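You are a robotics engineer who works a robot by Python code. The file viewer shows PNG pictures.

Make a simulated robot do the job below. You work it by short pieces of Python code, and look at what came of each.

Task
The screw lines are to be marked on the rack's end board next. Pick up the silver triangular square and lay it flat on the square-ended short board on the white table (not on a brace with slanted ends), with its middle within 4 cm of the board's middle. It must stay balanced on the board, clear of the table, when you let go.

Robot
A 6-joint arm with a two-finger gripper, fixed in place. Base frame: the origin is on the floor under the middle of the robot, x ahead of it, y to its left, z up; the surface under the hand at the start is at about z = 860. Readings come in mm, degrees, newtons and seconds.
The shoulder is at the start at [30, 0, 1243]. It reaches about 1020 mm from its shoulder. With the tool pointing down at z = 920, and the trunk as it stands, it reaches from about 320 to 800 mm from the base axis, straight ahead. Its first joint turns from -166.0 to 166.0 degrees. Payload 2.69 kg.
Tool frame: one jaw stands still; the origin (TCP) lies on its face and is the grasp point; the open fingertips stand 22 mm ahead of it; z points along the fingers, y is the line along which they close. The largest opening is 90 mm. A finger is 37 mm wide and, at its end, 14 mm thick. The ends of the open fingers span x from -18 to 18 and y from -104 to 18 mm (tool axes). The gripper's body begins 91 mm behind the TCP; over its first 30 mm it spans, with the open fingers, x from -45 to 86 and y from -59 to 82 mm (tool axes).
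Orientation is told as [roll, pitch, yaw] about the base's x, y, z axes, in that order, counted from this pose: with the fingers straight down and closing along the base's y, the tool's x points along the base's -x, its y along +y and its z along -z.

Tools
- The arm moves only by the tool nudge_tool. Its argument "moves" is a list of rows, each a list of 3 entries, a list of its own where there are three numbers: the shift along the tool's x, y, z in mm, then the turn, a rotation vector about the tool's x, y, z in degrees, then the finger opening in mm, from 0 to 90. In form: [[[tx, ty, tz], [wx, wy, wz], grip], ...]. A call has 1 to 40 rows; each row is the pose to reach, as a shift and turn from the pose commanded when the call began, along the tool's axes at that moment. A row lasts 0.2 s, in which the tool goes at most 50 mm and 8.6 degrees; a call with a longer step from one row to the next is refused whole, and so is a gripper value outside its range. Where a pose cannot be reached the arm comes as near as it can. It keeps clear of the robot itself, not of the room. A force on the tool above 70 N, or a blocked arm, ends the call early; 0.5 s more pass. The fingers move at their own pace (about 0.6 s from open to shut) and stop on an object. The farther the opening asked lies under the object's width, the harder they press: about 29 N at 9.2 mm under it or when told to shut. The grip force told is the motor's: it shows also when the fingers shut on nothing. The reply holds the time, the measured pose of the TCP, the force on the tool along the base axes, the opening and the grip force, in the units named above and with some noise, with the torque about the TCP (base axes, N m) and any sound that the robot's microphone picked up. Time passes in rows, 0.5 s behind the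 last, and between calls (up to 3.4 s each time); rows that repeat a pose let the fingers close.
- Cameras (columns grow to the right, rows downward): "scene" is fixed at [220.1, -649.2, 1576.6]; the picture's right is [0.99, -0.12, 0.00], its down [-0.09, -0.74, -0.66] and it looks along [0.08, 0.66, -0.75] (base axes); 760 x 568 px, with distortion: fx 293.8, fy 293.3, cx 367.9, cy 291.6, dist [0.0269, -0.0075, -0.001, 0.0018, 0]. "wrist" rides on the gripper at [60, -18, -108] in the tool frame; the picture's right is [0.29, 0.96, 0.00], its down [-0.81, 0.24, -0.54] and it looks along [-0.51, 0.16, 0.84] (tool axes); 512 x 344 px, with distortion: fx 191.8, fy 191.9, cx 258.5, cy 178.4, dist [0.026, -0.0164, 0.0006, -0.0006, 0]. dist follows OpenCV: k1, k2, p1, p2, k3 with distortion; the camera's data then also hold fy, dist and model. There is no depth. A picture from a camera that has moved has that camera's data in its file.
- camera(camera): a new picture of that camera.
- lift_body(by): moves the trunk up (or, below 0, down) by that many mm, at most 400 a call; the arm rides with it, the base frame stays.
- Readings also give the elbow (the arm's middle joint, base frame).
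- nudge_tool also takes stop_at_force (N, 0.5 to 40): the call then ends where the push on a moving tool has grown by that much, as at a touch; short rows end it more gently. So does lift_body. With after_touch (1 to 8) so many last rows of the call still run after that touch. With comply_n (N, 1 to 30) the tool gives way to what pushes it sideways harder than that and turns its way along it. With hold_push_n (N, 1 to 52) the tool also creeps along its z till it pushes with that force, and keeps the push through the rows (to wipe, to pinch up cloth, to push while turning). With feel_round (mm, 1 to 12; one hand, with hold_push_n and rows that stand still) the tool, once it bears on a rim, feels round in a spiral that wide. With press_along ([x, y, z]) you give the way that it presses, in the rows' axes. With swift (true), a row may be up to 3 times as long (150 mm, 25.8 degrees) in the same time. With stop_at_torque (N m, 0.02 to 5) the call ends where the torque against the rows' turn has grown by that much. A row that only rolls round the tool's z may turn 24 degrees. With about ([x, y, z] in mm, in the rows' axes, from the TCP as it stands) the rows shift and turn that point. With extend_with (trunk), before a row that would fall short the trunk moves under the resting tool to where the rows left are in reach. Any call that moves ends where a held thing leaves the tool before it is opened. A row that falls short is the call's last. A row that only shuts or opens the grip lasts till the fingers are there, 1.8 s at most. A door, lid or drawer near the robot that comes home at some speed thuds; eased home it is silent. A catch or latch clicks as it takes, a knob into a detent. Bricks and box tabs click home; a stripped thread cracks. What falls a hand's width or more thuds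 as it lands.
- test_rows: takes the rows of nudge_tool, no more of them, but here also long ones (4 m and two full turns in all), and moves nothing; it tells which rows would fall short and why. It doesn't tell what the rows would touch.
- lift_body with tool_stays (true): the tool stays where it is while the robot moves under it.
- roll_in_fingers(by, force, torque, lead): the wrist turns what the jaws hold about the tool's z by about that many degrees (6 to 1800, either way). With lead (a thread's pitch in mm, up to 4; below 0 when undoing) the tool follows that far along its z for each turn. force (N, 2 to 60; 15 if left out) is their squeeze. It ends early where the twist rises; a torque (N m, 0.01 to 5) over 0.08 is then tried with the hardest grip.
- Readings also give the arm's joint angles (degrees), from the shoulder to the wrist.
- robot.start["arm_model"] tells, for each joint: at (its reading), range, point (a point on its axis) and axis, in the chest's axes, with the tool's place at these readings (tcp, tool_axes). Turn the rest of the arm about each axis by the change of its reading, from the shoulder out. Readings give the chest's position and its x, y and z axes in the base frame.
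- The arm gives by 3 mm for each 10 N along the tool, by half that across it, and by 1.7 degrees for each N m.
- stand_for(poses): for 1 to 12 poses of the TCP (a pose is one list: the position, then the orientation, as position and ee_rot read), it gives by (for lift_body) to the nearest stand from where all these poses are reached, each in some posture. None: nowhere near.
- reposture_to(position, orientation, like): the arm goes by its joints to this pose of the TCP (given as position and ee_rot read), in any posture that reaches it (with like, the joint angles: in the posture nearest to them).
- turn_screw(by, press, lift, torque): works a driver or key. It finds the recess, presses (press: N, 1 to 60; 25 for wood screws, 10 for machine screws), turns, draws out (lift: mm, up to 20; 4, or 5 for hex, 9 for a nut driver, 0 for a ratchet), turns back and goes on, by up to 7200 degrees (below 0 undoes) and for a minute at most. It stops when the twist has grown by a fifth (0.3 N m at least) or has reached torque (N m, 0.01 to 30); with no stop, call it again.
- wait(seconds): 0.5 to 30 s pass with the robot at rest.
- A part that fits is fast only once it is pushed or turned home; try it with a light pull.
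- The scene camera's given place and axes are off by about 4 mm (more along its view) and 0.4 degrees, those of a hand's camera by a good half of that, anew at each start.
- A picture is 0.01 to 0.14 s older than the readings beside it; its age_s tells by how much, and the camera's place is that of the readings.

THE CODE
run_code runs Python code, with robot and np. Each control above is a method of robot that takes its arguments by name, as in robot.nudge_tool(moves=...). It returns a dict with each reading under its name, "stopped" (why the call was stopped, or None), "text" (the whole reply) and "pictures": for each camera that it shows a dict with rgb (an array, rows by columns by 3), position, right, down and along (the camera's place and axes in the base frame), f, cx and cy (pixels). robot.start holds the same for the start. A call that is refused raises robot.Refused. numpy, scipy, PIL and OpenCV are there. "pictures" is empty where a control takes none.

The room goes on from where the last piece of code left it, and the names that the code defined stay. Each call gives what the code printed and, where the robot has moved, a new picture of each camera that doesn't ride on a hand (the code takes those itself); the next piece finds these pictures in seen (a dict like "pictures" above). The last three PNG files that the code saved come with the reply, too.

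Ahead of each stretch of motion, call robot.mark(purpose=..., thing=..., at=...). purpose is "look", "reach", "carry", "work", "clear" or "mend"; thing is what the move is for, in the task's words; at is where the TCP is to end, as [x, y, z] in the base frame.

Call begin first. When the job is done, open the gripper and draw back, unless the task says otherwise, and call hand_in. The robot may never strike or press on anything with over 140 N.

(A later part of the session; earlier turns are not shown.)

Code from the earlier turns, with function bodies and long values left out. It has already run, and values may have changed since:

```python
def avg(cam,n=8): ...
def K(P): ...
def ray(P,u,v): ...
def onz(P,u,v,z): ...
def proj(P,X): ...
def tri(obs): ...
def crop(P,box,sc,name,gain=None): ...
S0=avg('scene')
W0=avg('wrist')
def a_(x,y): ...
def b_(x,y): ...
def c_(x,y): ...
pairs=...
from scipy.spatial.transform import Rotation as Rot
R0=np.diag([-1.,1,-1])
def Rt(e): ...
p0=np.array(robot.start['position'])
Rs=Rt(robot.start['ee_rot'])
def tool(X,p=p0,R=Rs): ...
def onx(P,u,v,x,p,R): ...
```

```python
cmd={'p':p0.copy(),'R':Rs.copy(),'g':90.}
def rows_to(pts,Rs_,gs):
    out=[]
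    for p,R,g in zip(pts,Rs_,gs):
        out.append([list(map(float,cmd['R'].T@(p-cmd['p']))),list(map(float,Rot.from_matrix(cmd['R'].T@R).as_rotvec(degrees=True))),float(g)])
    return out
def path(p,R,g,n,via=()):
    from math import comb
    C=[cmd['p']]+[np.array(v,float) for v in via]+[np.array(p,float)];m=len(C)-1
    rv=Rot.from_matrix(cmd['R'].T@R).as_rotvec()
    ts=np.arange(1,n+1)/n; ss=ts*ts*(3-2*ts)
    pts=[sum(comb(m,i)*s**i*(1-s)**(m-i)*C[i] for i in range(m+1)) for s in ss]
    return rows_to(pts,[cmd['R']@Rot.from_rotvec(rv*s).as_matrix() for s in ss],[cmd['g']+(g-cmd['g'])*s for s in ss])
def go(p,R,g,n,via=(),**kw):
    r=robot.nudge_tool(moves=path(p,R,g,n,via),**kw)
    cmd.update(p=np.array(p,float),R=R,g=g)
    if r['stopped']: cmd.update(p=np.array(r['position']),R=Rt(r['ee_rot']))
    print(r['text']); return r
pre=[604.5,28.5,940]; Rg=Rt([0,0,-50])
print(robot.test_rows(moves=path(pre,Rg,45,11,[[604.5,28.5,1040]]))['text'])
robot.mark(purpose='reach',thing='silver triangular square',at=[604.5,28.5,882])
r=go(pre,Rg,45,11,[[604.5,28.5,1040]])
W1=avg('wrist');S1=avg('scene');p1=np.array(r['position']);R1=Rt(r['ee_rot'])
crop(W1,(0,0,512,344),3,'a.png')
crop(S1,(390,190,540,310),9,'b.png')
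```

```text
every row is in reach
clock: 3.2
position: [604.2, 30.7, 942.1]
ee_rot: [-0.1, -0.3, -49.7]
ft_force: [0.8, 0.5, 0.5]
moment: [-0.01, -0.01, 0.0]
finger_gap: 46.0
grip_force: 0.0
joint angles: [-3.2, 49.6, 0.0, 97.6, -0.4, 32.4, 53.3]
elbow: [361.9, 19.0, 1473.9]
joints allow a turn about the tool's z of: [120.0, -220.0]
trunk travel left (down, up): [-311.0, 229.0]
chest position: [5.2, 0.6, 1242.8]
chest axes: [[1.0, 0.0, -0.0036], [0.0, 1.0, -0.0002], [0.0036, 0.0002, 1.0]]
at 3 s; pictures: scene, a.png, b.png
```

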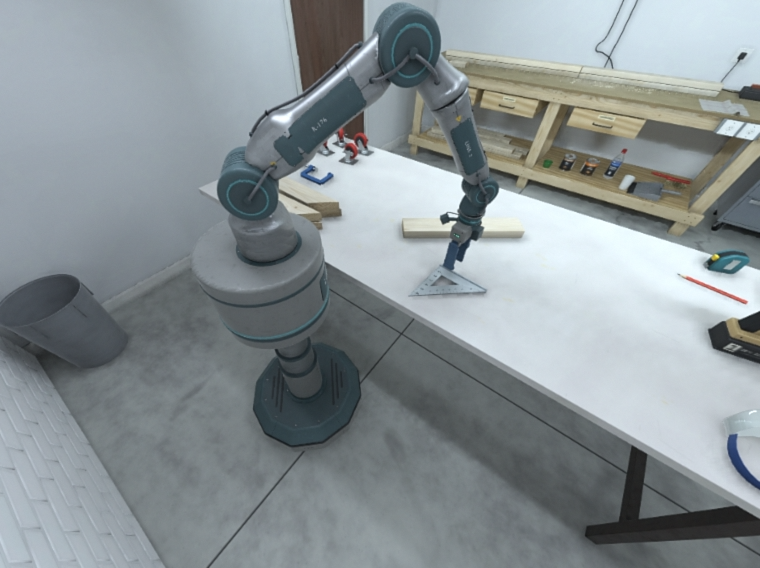

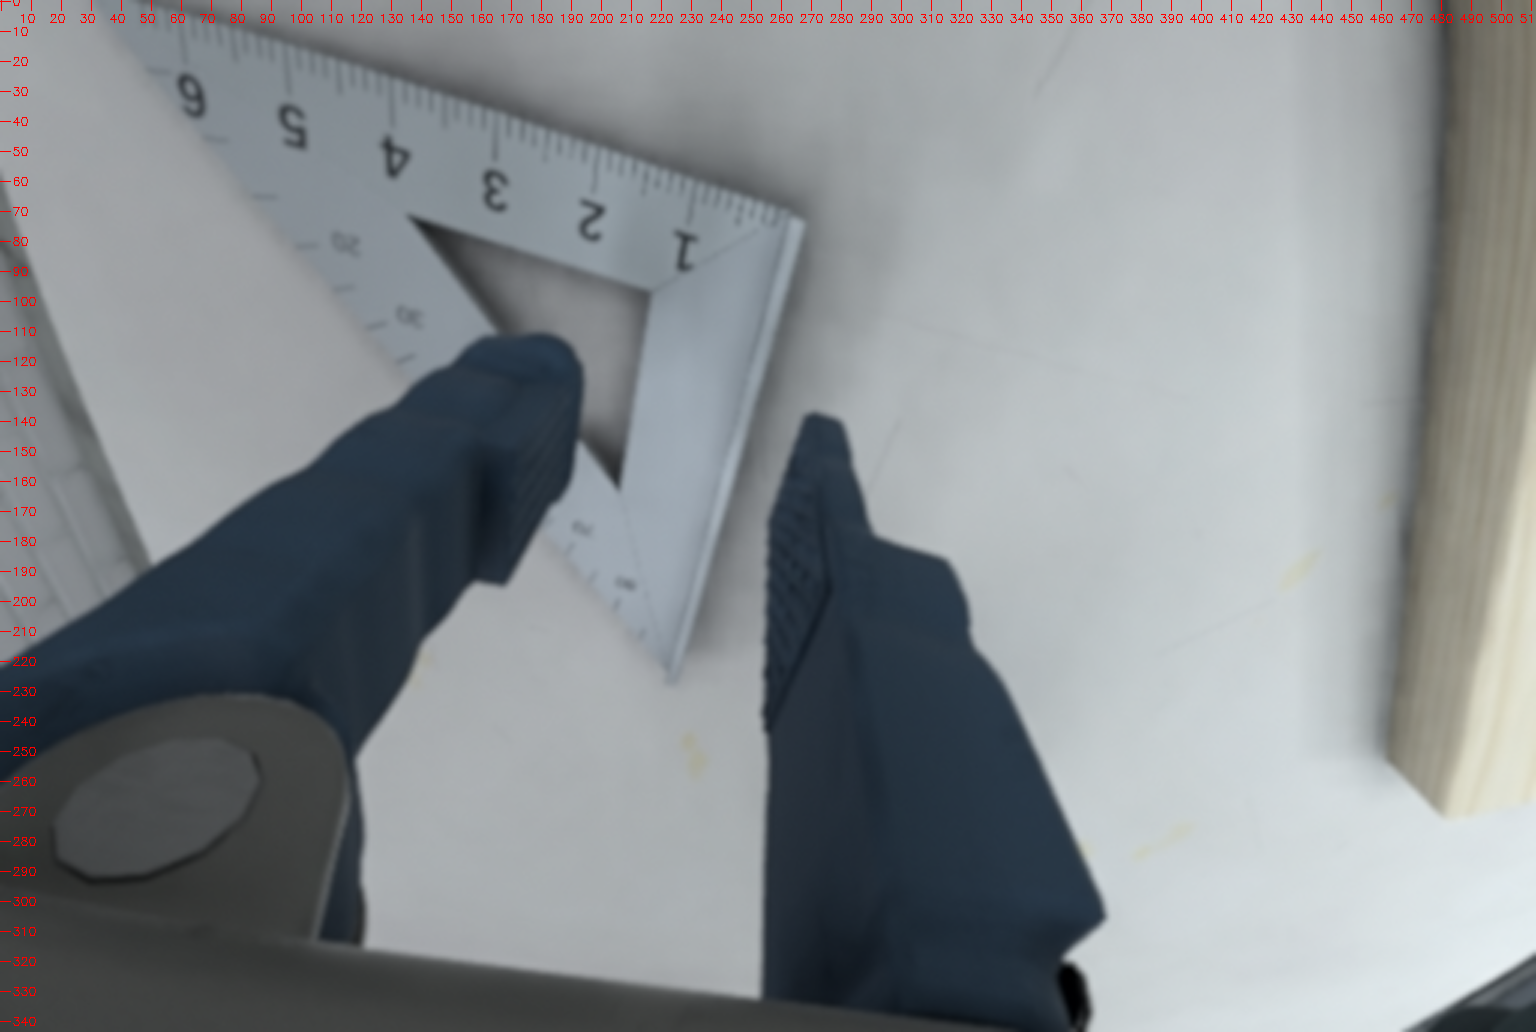

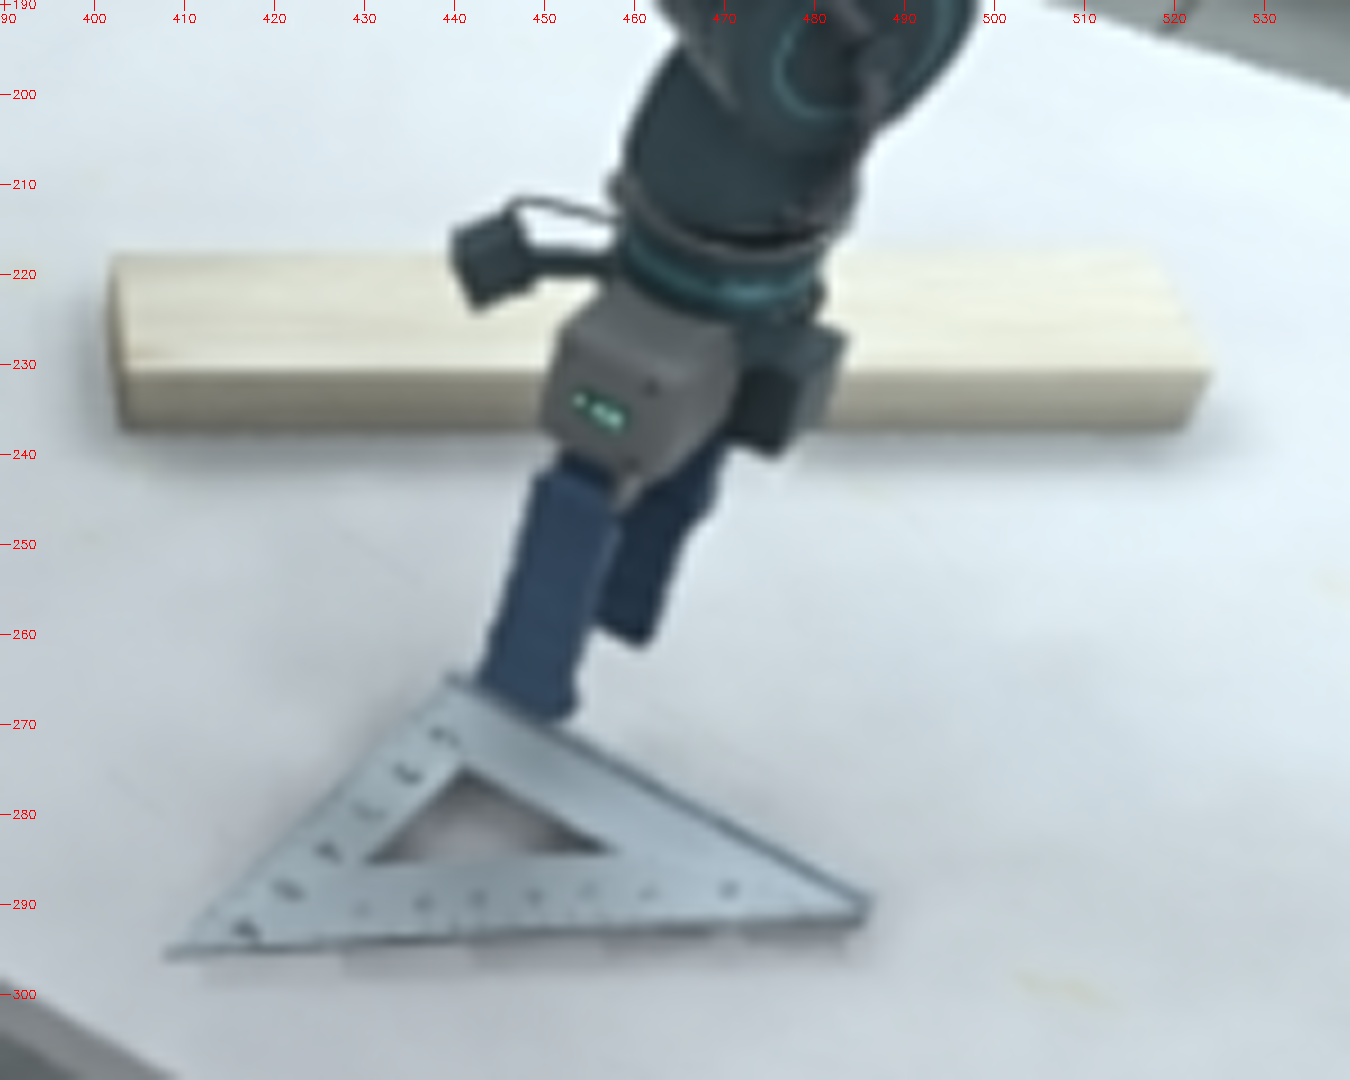

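```python
def w_(x,y): return (x/3-.5,y/3-.5)
def s_(x,y): return (390+x/9-.5,190+y/9-.5)
w1={'holeR':w_(652,291),'holeTip':w_(405,214),'holeF':w_(620,492),'fenceR':w_(792,217),'fenceE':w_(668,684),'6':w_(191,96),'4':w_(395,157),'2':w_(592,220)}
for k,(p,q) in pairs.items():
    print(k,*tri([(S0,*p),(W0,*q),(W1,*w1[k])]),'| W only',*tri([(W0,*q),(W1,*w1[k])]),'| S+W1',*tri([(S0,*p),(W1,*w1[k])]))
print('stain',tri([(S1,*s_(1060,990)),(W0,*w_(718,480)),(W1,*w_(695,755))]))
print('board R bottom',tri([(S1,*s_(1184,431)),(W1,*w_(1388,760))]))
print('board R top',tri([(S1,*s_(1213,370)),(W1,*w_(1447,819))]))
for z in (860,865,870):
    t=[onz(W1,*w_(*q),z) for q in [(690,220),(594,191),(494,160),(392,127),(289,95),(185,63)]]
    print(z,np.linalg.norm(np.diff(t,axis=0),axis=1))
print(W1['position'],tool(W1['position'],p1,R1))
for n,q in dict(ftip=(267,138),mt=(180,111),mt2=(190,116),mt3=(162,112),mpad0=(187,125),mpad1=(168,150)).items():
    print(n,[onx(W1,*q,x,p1,R1) for x in (13,15,18)])
crop(W1,(120,50,300,240),6,'a.png',gain=(0,200))
crop(W1,(130,95,300,255),7,'b.png',gain=(10,110))
crop(S1,(430,235,495,305),16,'c.png')
```

```text
holeR [556.   20.8 868.2] [array([1. , 0.1]), array([ 0.4, -0.7]), array([-0.3, -2.6])] | W only [557.6  20.1 869.8] [array([-0. ,  0.1]), array([-0.1, -0.2])] | S+W1 [555.3  20.8 868.5] [array([0.8, 0. ]), array([-1. , -3.4])]
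holeTip [504.2 -24.4 865.9] [array([0.9, 0.3]), array([ 0.6, -0.5]), array([-1.1, -2.6])] | W only [505.5 -25.2 865.8] [array([-0.1,  0.2]), array([-0.3, -0.5])] | S+W1 [503.8 -24.1 866.2] [array([0.7, 0.2]), array([-1.4, -3.4])]
holeF [600.2 -31.  869.2] [array([ 1.3, -0.1]), array([ 0.6, -0.7]), array([-0.9, -2.1])] | W only [602.1 -31.7 869.6] [array([-0. ,  0.2]), array([-0.3, -0.3])] | S+W1 [599.3 -30.7 869.5] [array([ 1. , -0.2]), array([-1.2, -2.7])]
fenceR [561.6  65.3 871.5] [array([1. , 0.1]), array([ 0.2, -0.5]), array([-0.1, -3.9])] | W only [563.   64.  874.7] [array([-0.2,  0.4]), array([-0.5, -0.9])] | S+W1 [561.   65.1 871.6] [array([0.9, 0.1]), array([-0.7, -4.3])]
fenceE [675.8 -70.6 877.2] [array([ 1.5, -0.5]), array([ 0.6, -0.1]), array([-1.8, -2.6])] | W only [678.  -71.1 878. ] [array([0.1, 0.9]), array([-1.1, -1. ])] | S+W1 [675.4 -69.8 877.4] [array([ 1.2, -0.7]), array([-1.6, -3. ])]
6 [456.1 -49.  864.1] [array([1. , 0.4]), array([ 0.8, -1.1]), array([-0.9, -2.6])] | W only [457.7 -49.7 864.6] [array([ 0.1, -0. ]), array([0.1, 0.1])] | S+W1 [455.3 -48.8 864.4] [array([0.7, 0.3]), array([-2. , -3.8])]
4 [494.4 -15.8 865.4] [array([0.9, 0.2]), array([ 0.6, -0.7]), array([-0.7, -2.4])] | W only [495.8 -16.4 865.9] [array([-0. ,  0.1]), array([-0.1, -0.1])] | S+W1 [493.8 -15.6 865.6] [array([0.7, 0.2]), array([-1.4, -3.4])]
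2 [533.4  18.3 867. ] [array([0.9, 0.1]), array([ 0.4, -0.7]), array([-0.3, -2.6])] | W only [534.9  17.6 868.4] [array([-0. ,  0.1]), array([-0.1, -0.2])] | S+W1 [532.7  18.3 867.2] [array([0.7, 0.1]), array([-1. , -3.4])]
stain (array([ 736.6, -105.1,  860.6]), [array([ 1.8, -0.5]), array([ 0.9, -0.7]), array([-1.4, -1.7])])
board R bottom (array([911.2, 180. , 869.7]), [array([ 0.3, -0.9]), array([-3.1, -1.5])])
board R top (array([910.4, 180. , 901.1]), [array([ 0.2, -0.9]), array([-3.3, -1.6])])
860 [27.1 26.9 26.2 25.5 25.6]
865 [26.4 26.2 25.5 24.9 24.9]
870 [25.7 25.4 24.8 24.2 24.2]
[ 552.    67.  1048.4] [  60.9  -16.5 -106.6]
ftip [array([13. ,  4.9, 32.2]), array([15. ,  4. , 26.4]), array([18. ,  2.6, 17.7])]
mt [array([ 13. , -60.4,  35.8]), array([ 15. , -58.5,  29.8]), array([ 18. , -55.8,  20.9])]
mt2 [array([ 13. , -52.1,  31.5]), array([ 15. , -50.6,  25.7]), array([ 18. , -48.4,  17.1])]
mt3 [array([ 13. , -67.8,  23.7]), array([ 15. , -65.7,  18.3]), array([ 18. , -62.5,  10.1])]
mpad0 [array([ 13. , -48.8,  13.7]), array([ 15. , -47.4,   8.7]), array([ 18. , -45.4,   1.2])]
mpad1 [array([ 13. , -46.3, -22.8]), array([ 15. , -45.1, -26.3]), array([ 18. , -43.2, -31.6])]
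at 3 s; pictures: a.png, b.png, c.png
```

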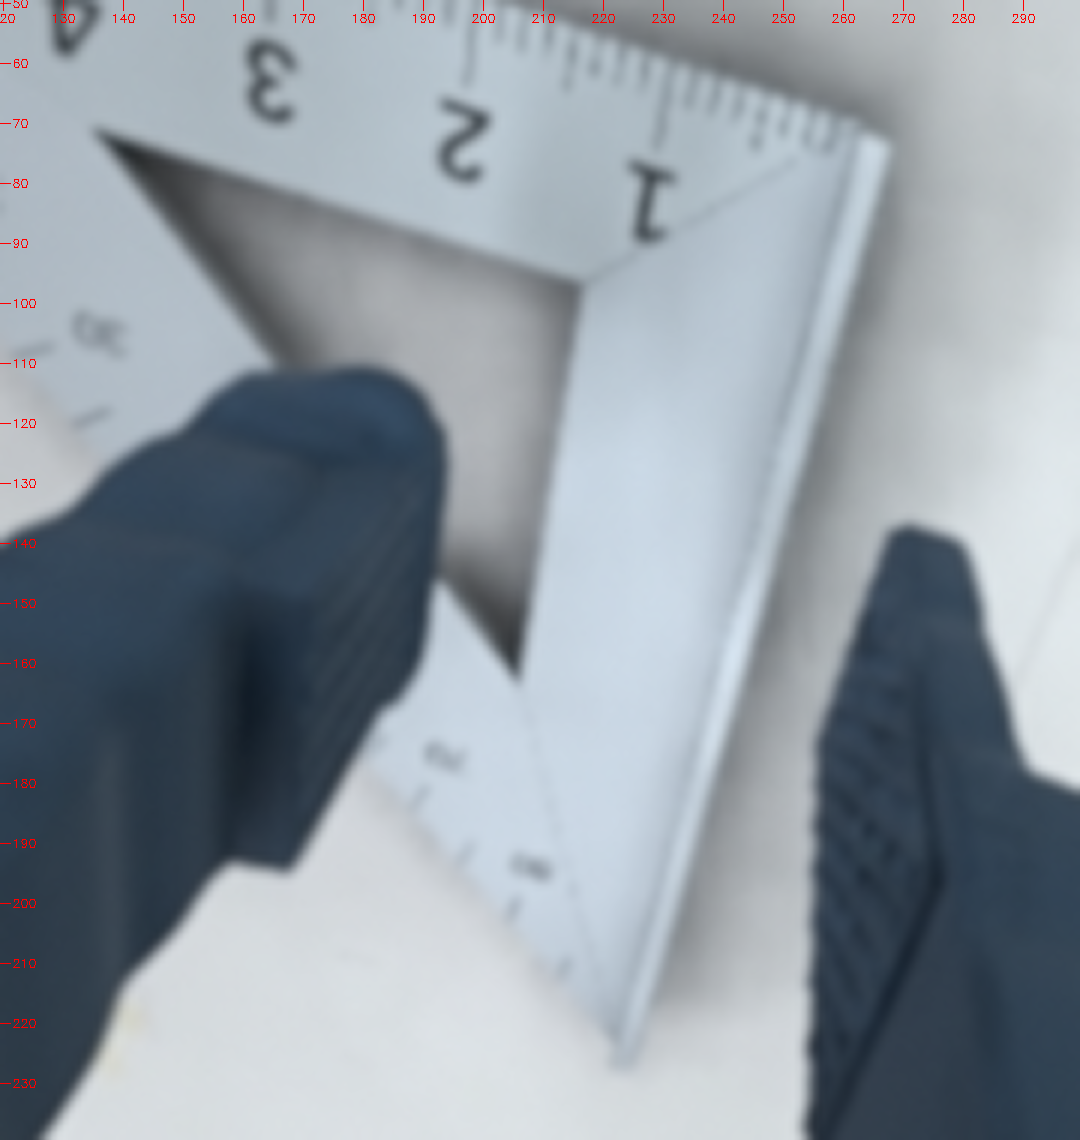

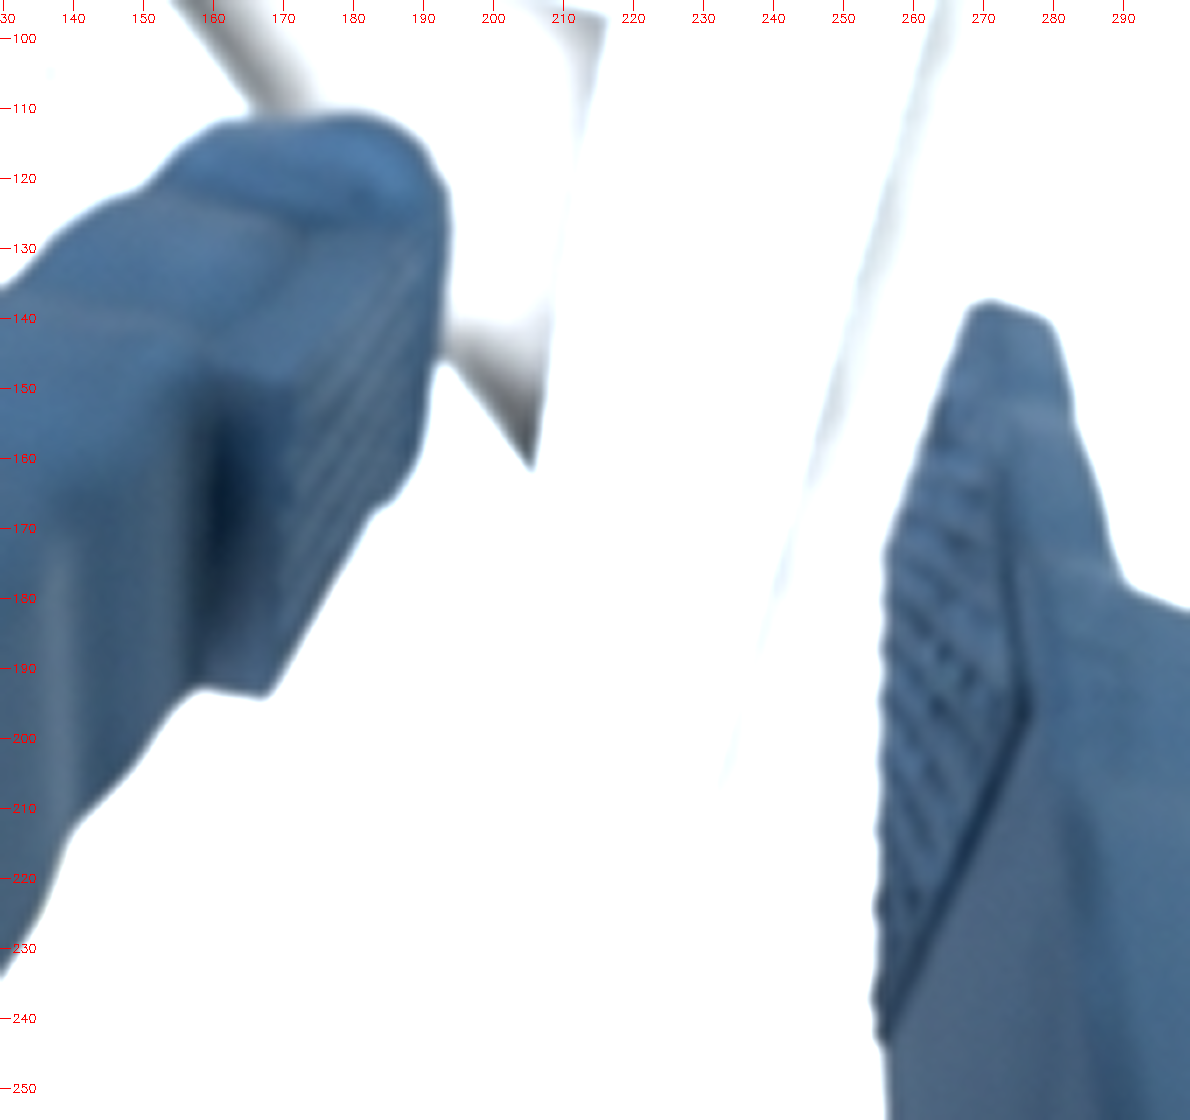

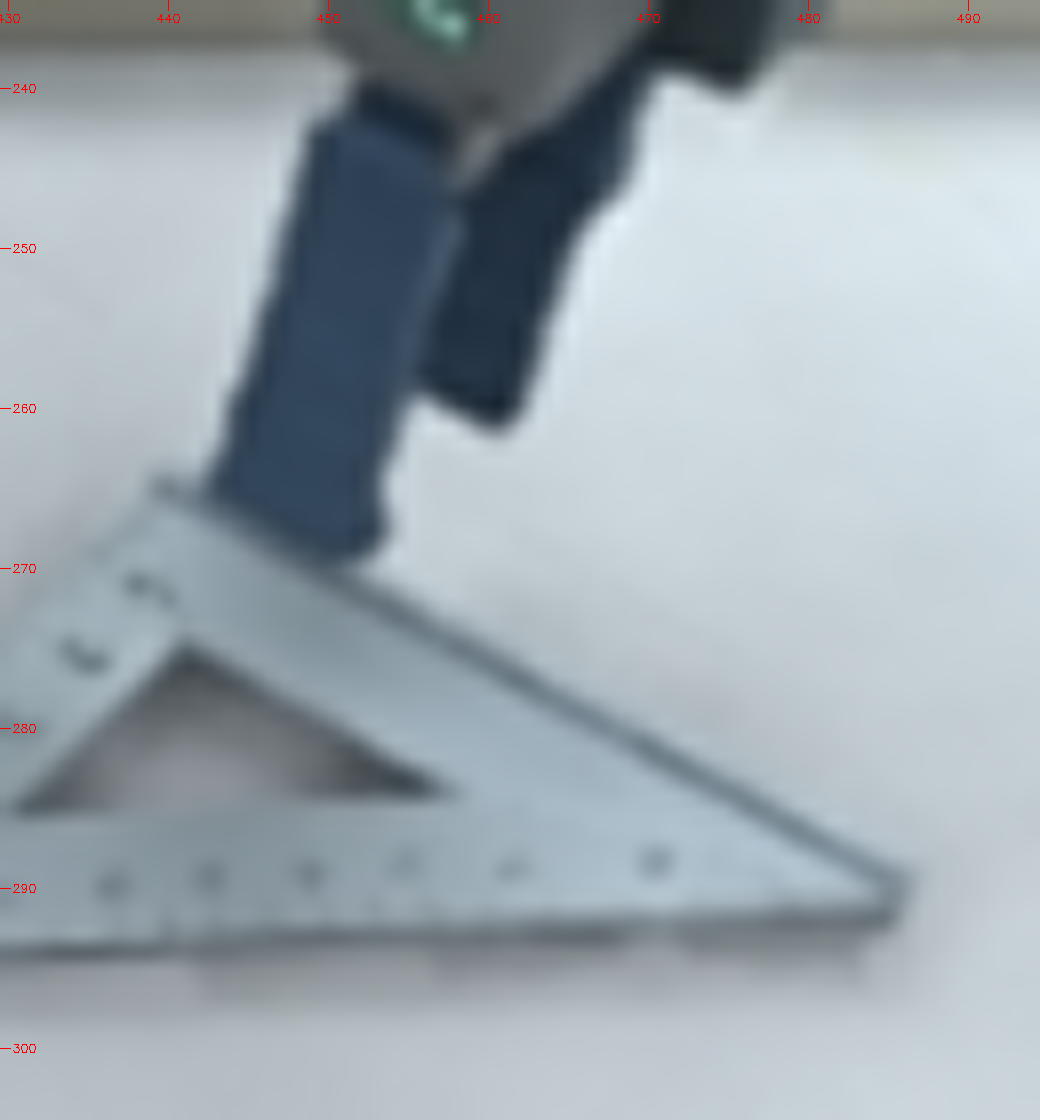

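```python
for i in range(3):
    c=robot.camera(camera='wrist'); P=c['pictures']['wrist']; print(list(c.keys()),P['position'],np.round(P['along']*1000),np.round(P['right']*1000))
def z_(x,y): return (120+x/6-.5,50+y/6-.5)
F={}
for n,q,z in [('holeR',z_(583,285),869.5),('holeF',z_(520,686),869.5),('holeT',z_(90,127),866),('fRout',z_(892,145),877),('fRin',z_(862,135),877),('fEout',z_(634,1070),877),('fEin',z_(612,1068),877),('fmid',z_(760,610),877)]:
    F[n]=onz(W1,*q,z); print(n,F[n],tool(F[n],p1,R1))
for n,a,b in [('fixed',(268,138),(256,173)),('mov',(191,118),(189,160)),('movpadtop',(170,150),(168,194))]:
    for x in (13,15,17,19): print(n,x,onx(W1,*a,x,p1,R1),onx(W1,*b,-x,p1,R1))
for t in ([-15,2,22],[-18,-46,22],[-18,-46,18],[-18,-56,18],[-18,-56,22]): print(t,proj(S1,p1+R1@t))
for z in (890,894,898):
    B=np.array([onz(S1,*s_(*q),z) for q in [(116,254),(128,370),(1213,370),(1151,248)]]);print(z,B,B.mean(0),np.linalg.norm(B-np.roll(B,1,0),axis=1))
    print(' W0',[onz(W0,320+x/6-.5,70+y/6-.5,z) for x,y in [(858,122),(1040,243),(100,942),(168,1085)]])
    print(' W1',[onz(W1,*w_(*q),z) for q in [(1447,819),(1525,350)]])
print('bottom',[onz(S1,*s_(*q),860) for q in [(122,432),(1184,431)]],[onz(W0,320+x/6-.5,70+y/6-.5,860) for x,y in [(768,108),(72,900)]],[onz(W1,*w_(*q),860) for q in [(1388,760),(1447,10)]])
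```

```text
['stopped', 'text', 'taken', 'pictures'] [ 552.    67.  1048.4] [ 452. -295. -842.] [545. 838.  -1.]
['stopped', 'text', 'taken', 'pictures'] [ 552.    67.  1048.4] [ 452. -295. -842.] [545. 838.  -1.]
['stopped', 'text', 'taken', 'pictures'] [ 552.    67.  1048.4] [ 452. -295. -842.] [545. 838.  -1.]
holeR [558.   19.6 869.5] [ 21.8 -42.2  72.6]
holeF [602.8 -32.  869.5] [-46.5 -41.5  72.9]
holeT [505.9 -25.1 866. ] [  21.5 -110.9   76.2]
fRout [566.6  66.4 877. ] [51.9 -5.5 64.8]
fRin [563.5  63.7 877. ] [51.9 -9.6 64.8]
fEout [683.5 -69.1 877. ] [-127.    -3.9   65.8]
fEin [680.5 -72.6 877. ] [-127.8   -8.5   65.8]
fmid [611.2  14.  877. ] [-16.9  -5.3  65.2]
fixed 13 [13.   5.7 32.8] [-13.    3.9  21.9]
fixed 15 [15.   4.8 27. ] [-15.    4.4  25.4]
fixed 17 [17.   3.8 21.1] [-17.    5.   28.8]
fixed 19 [19.   2.9 15.3] [-19.    5.5  32.3]
mov 13 [ 13.  -50.4  28.1] [-13.  -45.7  16.2]
mov 15 [ 15.  -49.   22.5] [-15.  -46.5  19.5]
mov 17 [ 17.  -47.6  16.9] [-17.  -47.3  22.8]
mov 19 [ 19.  -46.2  11.3] [-19.  -48.1  26.2]
movpadtop 13 [ 13.  -45.6 -22.4] [-13.  -44.9 -23.5]
movpadtop 15 [ 15.  -44.4 -25.9] [-15.  -45.7 -21.2]
movpadtop 17 [ 17.  -43.2 -29.4] [-17.  -46.5 -19. ]
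movpadtop 19 [ 19.  -42.  -32.9] [-19.  -47.2 -16.7]
[-15, 2, 22] [[463.  261.6]]
[-18, -46, 22] [[455.9 269.5]]
[-18, -46, 18] [[456.2 268.6]]
[-18, -56, 18] [[454.5 270.3]]
[-18, -56, 22] [[454.2 271.2]]
890 [[480.  331.  890. ]
 [468.3 247.4 890. ]
 [918.4 188.5 890. ]
 [932.7 275.7 890. ]] [699.9 260.7 890. ] [456.   84.4 453.9  88.4]
 W0 [array([470.2, 246.4, 890. ]), array([479.7, 333.4, 890. ]), array([847.3, 199.8, 890. ]), array([928.4, 282.9, 890. ])]
 W1 [array([945.1, 192.6, 890. ]), array([697.4, 215.5, 890. ])]
894 [[478.5 325.3 894. ]
 [466.9 242.2 894. ]
 [914.4 183.6 894. ]
 [928.5 270.3 894. ]] [697.1 255.4 894. ] [453.4  83.9 451.3  87.8]
 W0 [array([470.8, 242.5, 894. ]), array([480.2, 328.6, 894. ]), array([844. , 196.4, 894. ]), array([924.2, 278.7, 894. ])]
 W1 [array([935.1, 189.5, 894. ]), array([693.7, 211.8, 894. ])]
898 [[477.  319.6 898. ]
 [465.5 237.  898. ]
 [910.3 178.7 898. ]
 [924.4 264.9 898. ]] [694.3 250.1 898. ] [450.7  83.4 448.6  87.3]
 W0 [array([471.4, 238.7, 898. ]), array([480.7, 323.8, 898. ]), array([840.6, 193. , 898. ]), array([920. , 274.4, 898. ])]
 W1 [array([925.2, 186.3, 898. ]), array([690.1, 208. , 898. ])]
bottom [array([467.8, 243.9, 860. ]), array([917.1, 186.2, 860. ])] [array([471.3, 243.7, 860. ]), array([850.9, 198.2, 860. ])] [array([937.9, 189.9, 860. ]), array([613.3, 226.8, 860. ])]
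at 3 s; pictures: none, as the robot has not moved
```

```python
d=R1@np.array([-3,-1.5,0]); d[2]=883-p1[2]
Rg2=Rg@Rot.from_rotvec([-2.5,0,0],degrees=True).as_matrix()
robot.mark(purpose='reach',thing='silver triangular square',at=list(map(float,p1+d)))
r=go(cmd['p']+d,Rg2,45,10,[cmd['p']+d*[1,1,.5]],stop_at_force=4)
W2=avg('wrist');S2=avg('scene');p2=np.array(r['position']);R2=Rt(r['ee_rot'])
crop(W2,(0,0,512,344),3,'a.png',gain=(0,200))
crop(S2,(400,235,500,305),12,'b.png')
```

```text
clock: 6.2
position: [604.7, 26.7, 882.2]
ee_rot: [2.3, 0.0, -49.8]
ft_force: [0.2, 0.5, 0.7]
moment: [0.01, 0.02, 0.0]
finger_gap: 46.0
grip_force: 0.0
joint angles: [-2.0, 55.6, 0.0, 97.4, 3.4, 24.8, 48.8]
elbow: [390.3, 10.3, 1439.7]
joints allow a turn about the tool's z of: [120.0, -220.0]
trunk travel left (down, up): [-311.0, 229.0]
chest position: [5.5, 0.6, 1242.7]
chest axes: [[1.0, 0.0, -0.0038], [0.0, 1.0, -0.0001], [0.0038, 0.0001, 1.0]]
at 6 s; pictures: scene, a.png, b.png
```

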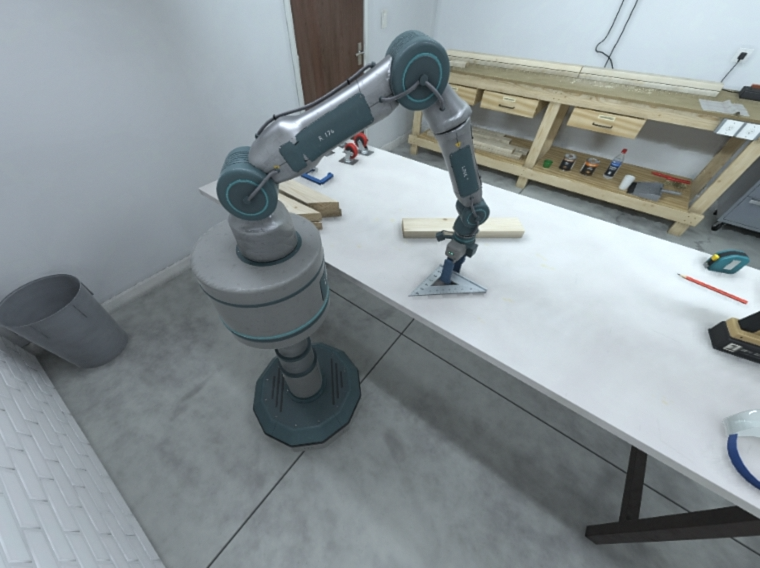

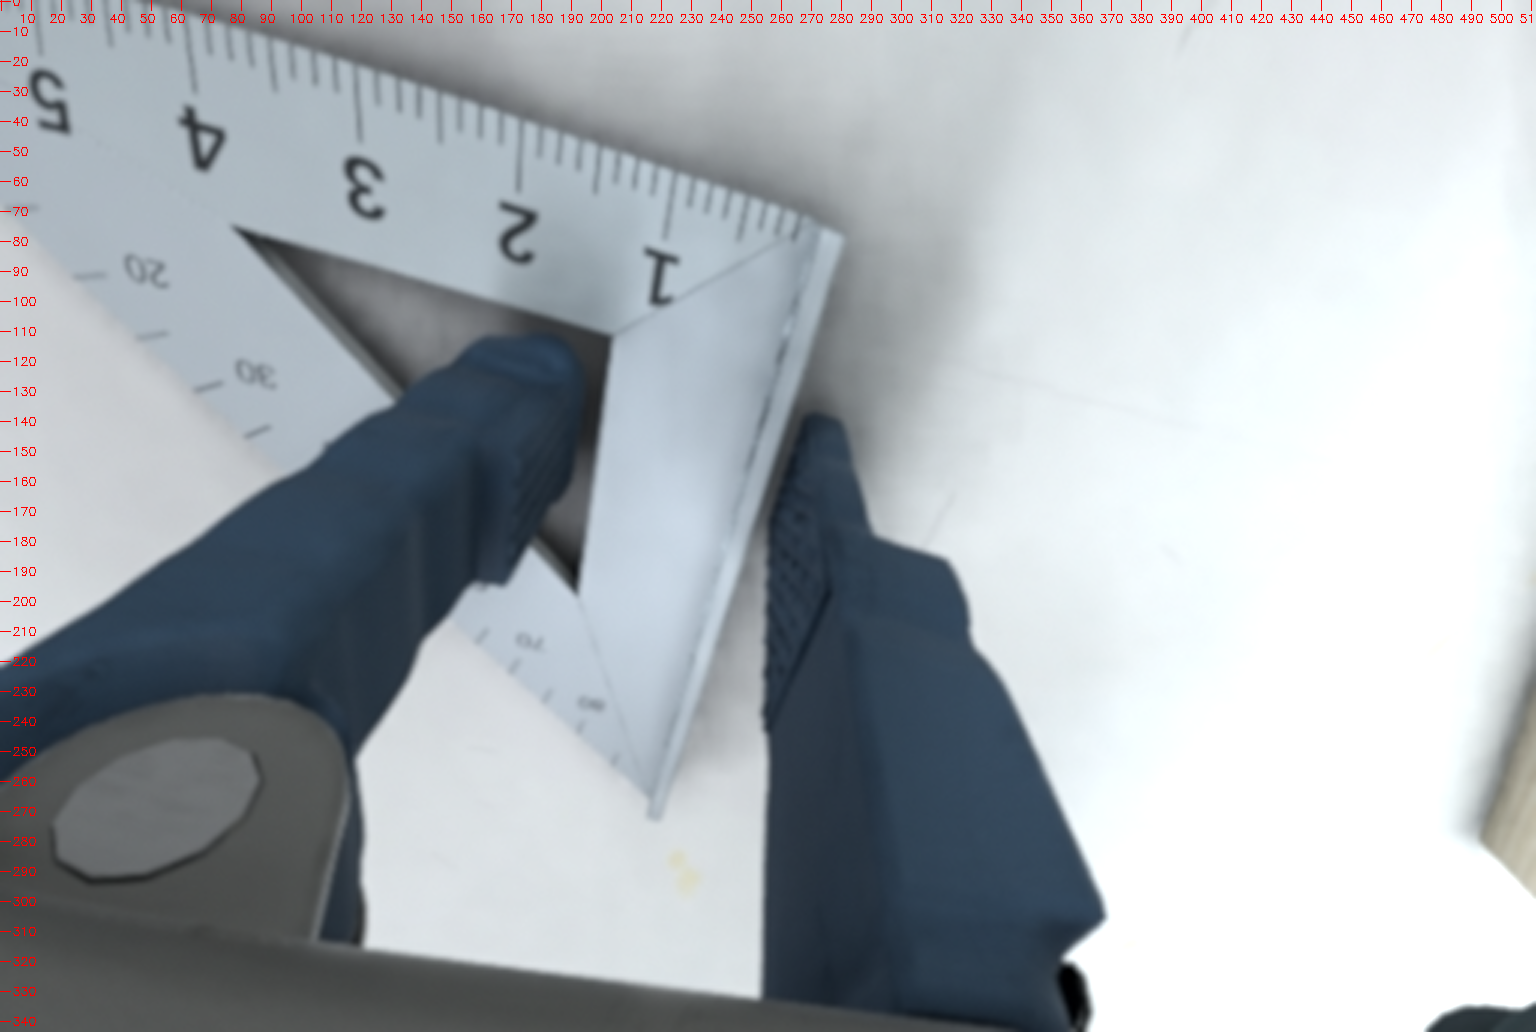

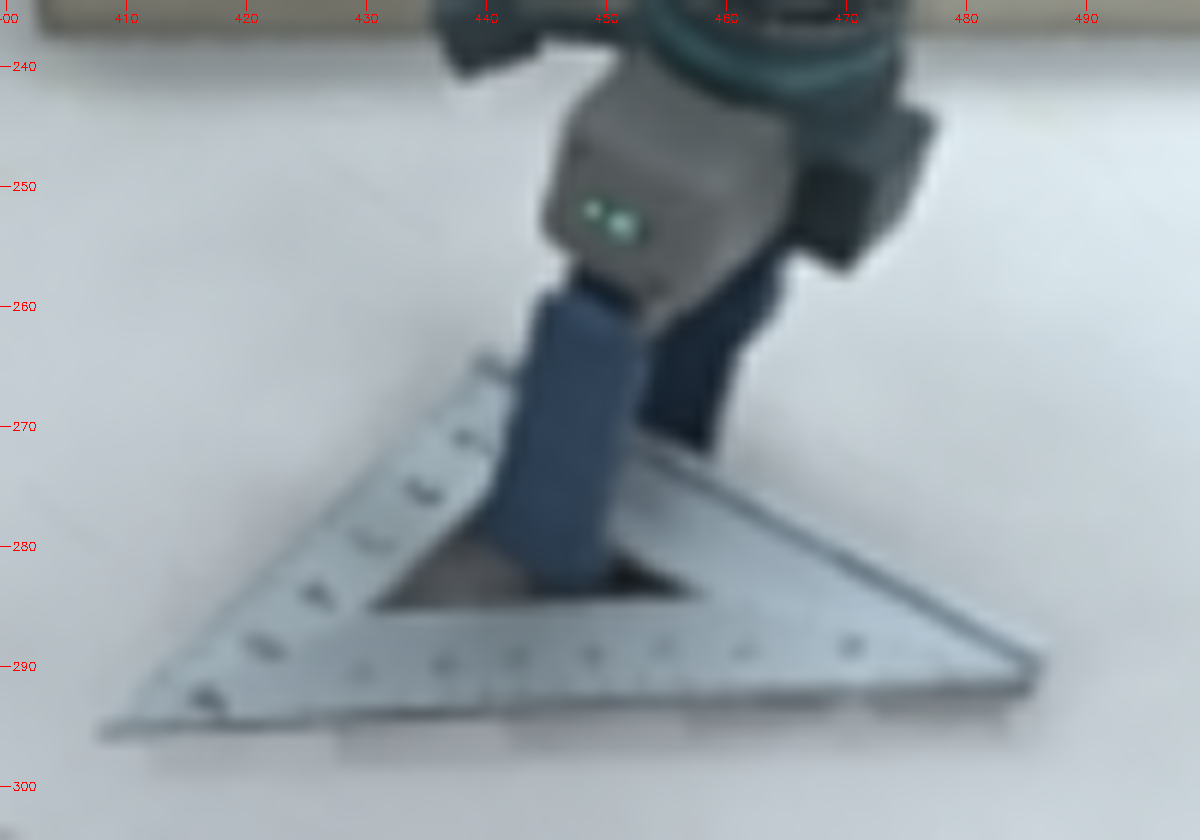

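```python
w2={'holeR':w_(612,336),'holeTip':w_(230,226),'holeF':w_(579,596),'4':w_(203,138),'2':w_(518,234),'fenceR':w_(826,230),'fenceE':w_(650,820)}
for k in w2:
    X,e=tri([(W0,*pairs[k][1]),(W1,*w1[k]),(W2,*w2[k])]); X2,e2=tri([(W1,*w1[k]),(W2,*w2[k])]);print(k,X,e,tool(X,p2,R2),'|',X2)
print('stain',tri([(W0,*w_(718,480)),(W1,*w_(695,755)),(W2,*w_(684,873))]))
print('scr',tri([(W1,*w_(898,425)),(W2,*w_(953,495))]))
print(tool(W2['position'],p2,R2))
# scale from inch ticks
def ontz(P,u,v,z,p,R):
    o=R.T@(P['position']-p); d=R.T@ray(P,u,v); return o+d*(z-o[2])/d[2]
for z in (10,14,18):
    t=np.array([ontz(W2,*w_(*q),z,p2,R2) for q in [(666,240),(519,192),(361,143),(195,92),(41,52)]]);print(z,np.linalg.norm(np.diff(t,axis=0),axis=1),t[:,0])
```

```text
holeR [557.4  19.8 870.8] [array([-0. ,  0.1]), array([-0.8,  0. ]), array([ 0.9, -0.2])] [ 25.3 -41.    9.8] | [557.1  21.7 877.2]
holeTip [505.6 -25.3 866.6] [array([-0.1,  0.3]), array([-0.8, -0.2]), array([ 0.7, -0.5])] [  24.2 -109.8   11.2] | [507.5 -22.1 872.1]
holeF [601.9 -31.8 870.1] [array([-0. ,  0.2]), array([-0.5, -0.1]), array([ 0.3, -0.2])] [-42.9 -40.3  10.5] | [601.9 -31.4 870.7]
4 [495.8 -16.5 866.8] [array([0.1, 0. ]), array([-0.8, -0.1]), array([1.3, 0.2])] [  37.3 -111.6   11. ] | [498.  -13.2 872.8]
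2 [534.9  17.4 869.4] [array([-0. ,  0.1]), array([-0.7,  0.1]), array([ 0.9, -0.3])] [ 38.  -59.8  10.4] | [536.4  21.9 884.1]
fenceR [563.2  63.8 875.2] [array([-0.2,  0.5]), array([-0.5, -0.4]), array([-0.3, -1.1])] [55.2 -8.   6.7] | [563.8  63.9 873.9]
fenceE [678.  -70.8 879.2] [array([0.2, 1.2]), array([-1.1, -0.4]), array([-0.7, -1. ])] [-121.8   -7.     2.7] | [677.8 -68.9 881. ]
stain (array([ 740. , -106.2,  860.7]), [array([0.1, 0.4]), array([-0.6, -0.2]), array([ 0.1, -0.3])])
scr (array([639.3,  61.3, 855.9]), [array([ 0.3, -0.3]), array([-0.4,  0.4])])
[  60.9  -19.  -107.4]
10 [25.8 25.6 25.7 25.3] [44.6 44.4 44.  44.  43.9]
14 [26.6 26.5 26.6 26.2] [44.  43.9 43.4 43.4 43.4]
18 [27.5 27.3 27.4 27.1] [43.5 43.3 42.9 42.8 42.8]
at 6 s; pictures: none, as the robot has not moved
```

```python
robot.mark(purpose='reach',thing='silver triangular square',at=list(map(float,p2)))
r=robot.nudge_tool(moves=[[[0,-1,0],[0,0,0],41],[[0,-2,0],[0,0,0],36],[[0,-2,0],[0,0,0],25]]);print(r['text'])
cmd['p']=cmd['p']+cmd['R']@[0,-2,0];cmd['g']=25
W3=avg('wrist',4);p3=np.array(r['position']);R3=Rt(r['ee_rot'])
crop(W3,(0,0,512,344),3,'a.png',gain=(0,200))
```

```text
clock: 7.7
position: [603.8, 25.1, 882.0]
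ee_rot: [2.5, 0.0, -49.7]
ft_force: [0.8, -0.6, -0.4]
moment: [0.05, -0.09, -0.01]
finger_gap: 36.7
grip_force: 26.9
joint angles: [-1.9, 55.5, 0.0, 97.7, 3.8, 24.6, 48.2]
elbow: [386.8, 11.9, 1438.4]
joints allow a turn about the tool's z of: [120.0, -220.0]
trunk travel left (down, up): [-311.0, 229.0]
chest position: [5.6, 0.5, 1242.7]
chest axes: [[1.0, 0.0, -0.0039], [0.0, 1.0, -0.0001], [0.0039, 0.0001, 1.0]]
at 8 s; pictures: scene, a.png
```

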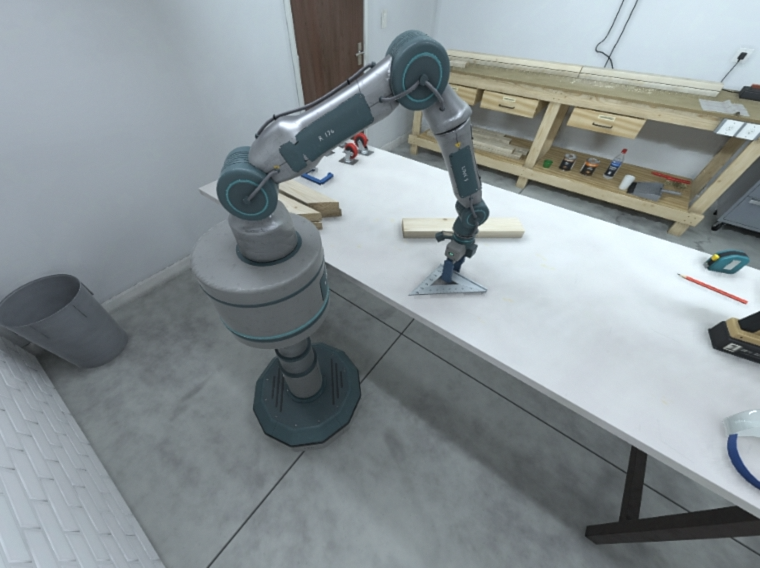

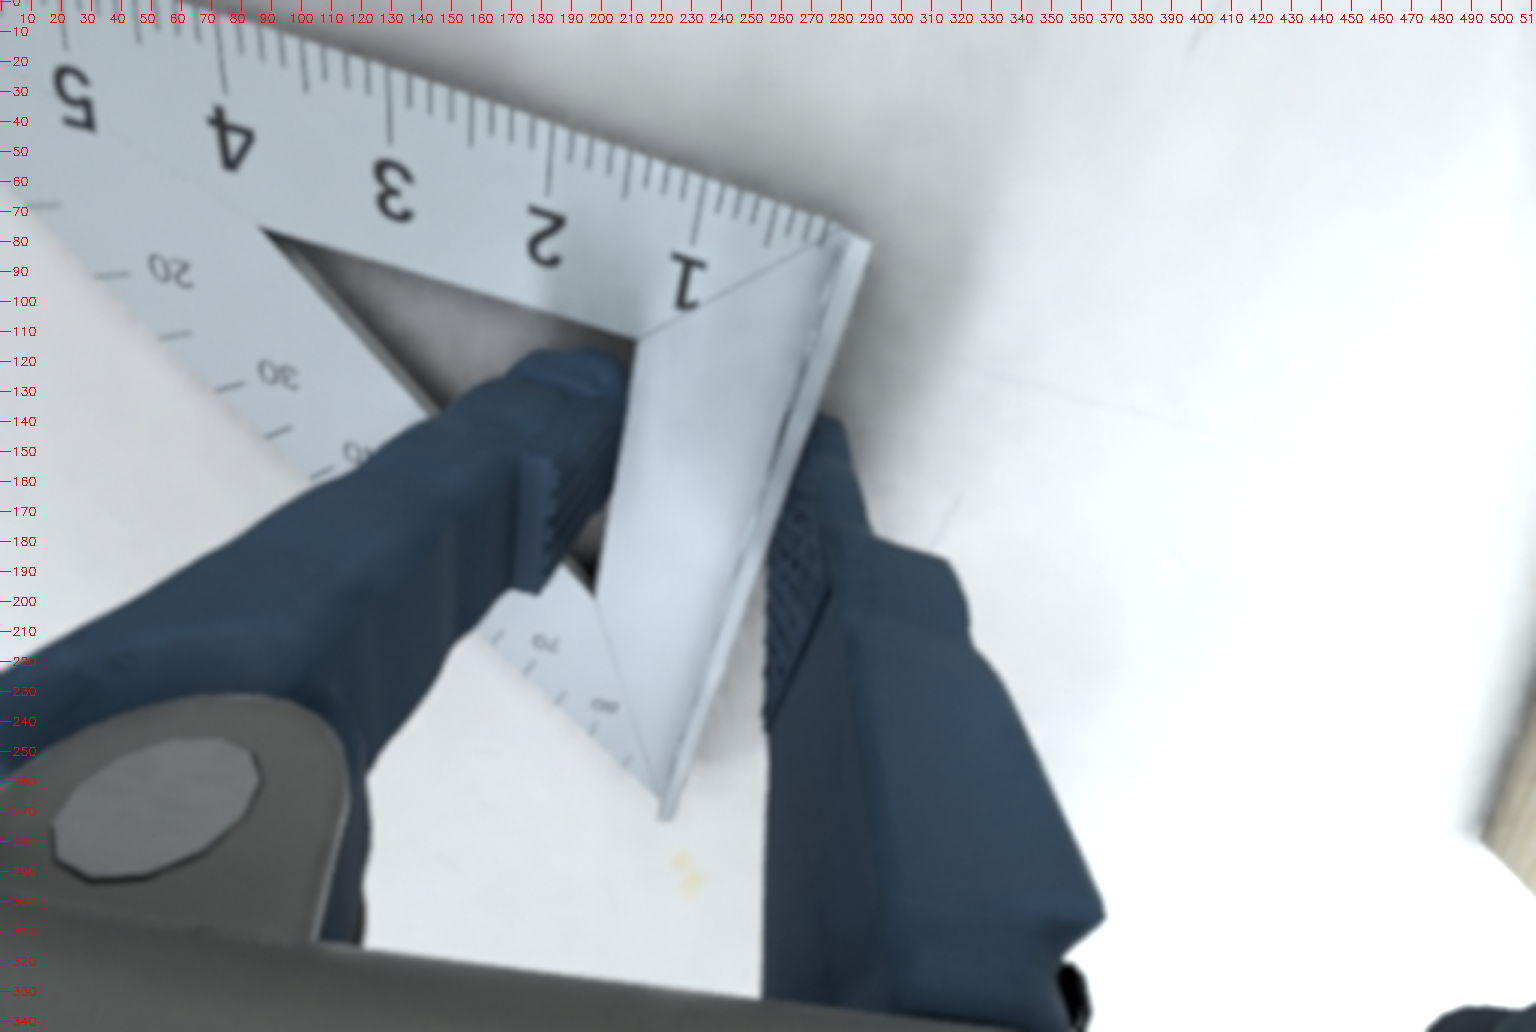

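```python
Rp=Rt([0,0,-7.2]);hov=np.array([691,323.6,942.])
via=[[603.5,24,1000],[691,323.6,1000]]
t=robot.test_rows(moves=path(hov,Rp,25,16,via)+rows_to([hov-[0,0,35]],[Rp],[25]));print(t['text'])
if 'every row is in reach' in t['text']:
    robot.mark(purpose='carry',thing='silver triangular square',at=[691,323.6,914])
    r=go(hov,Rp,25,16,via)
    W4=avg('wrist');S4=avg('scene');p4=np.array(r['position']);R4=Rt(r['ee_rot'])
    crop(W4,(0,0,512,344),3,'a.png')
    crop(S4,(390,170,540,270),9,'b.png')
```

```text
every row is in reach
clock: 12.2
position: [689.6, 325.7, 943.8]
ee_rot: [-0.1, 0.1, -7.1]
ft_force: [-0.3, -0.5, -1.5]
moment: [0.1, 0.04, 0.0]
finger_gap: 36.7
grip_force: 27.2
joint angles: [-26.3, 68.8, 0.0, 53.4, -0.2, 57.6, 33.6]
elbow: [383.4, 176.3, 1348.7]
joints allow a turn about the tool's z of: [140.0, -200.0]
trunk travel left (down, up): [-311.0, 229.0]
chest position: [4.2, 4.6, 1242.3]
chest axes: [[1.0, 0.0, -0.0042], [0.0, 1.0, -0.0018], [0.0042, 0.0018, 1.0]]
at 12 s; pictures: scene, a.png, b.png
```

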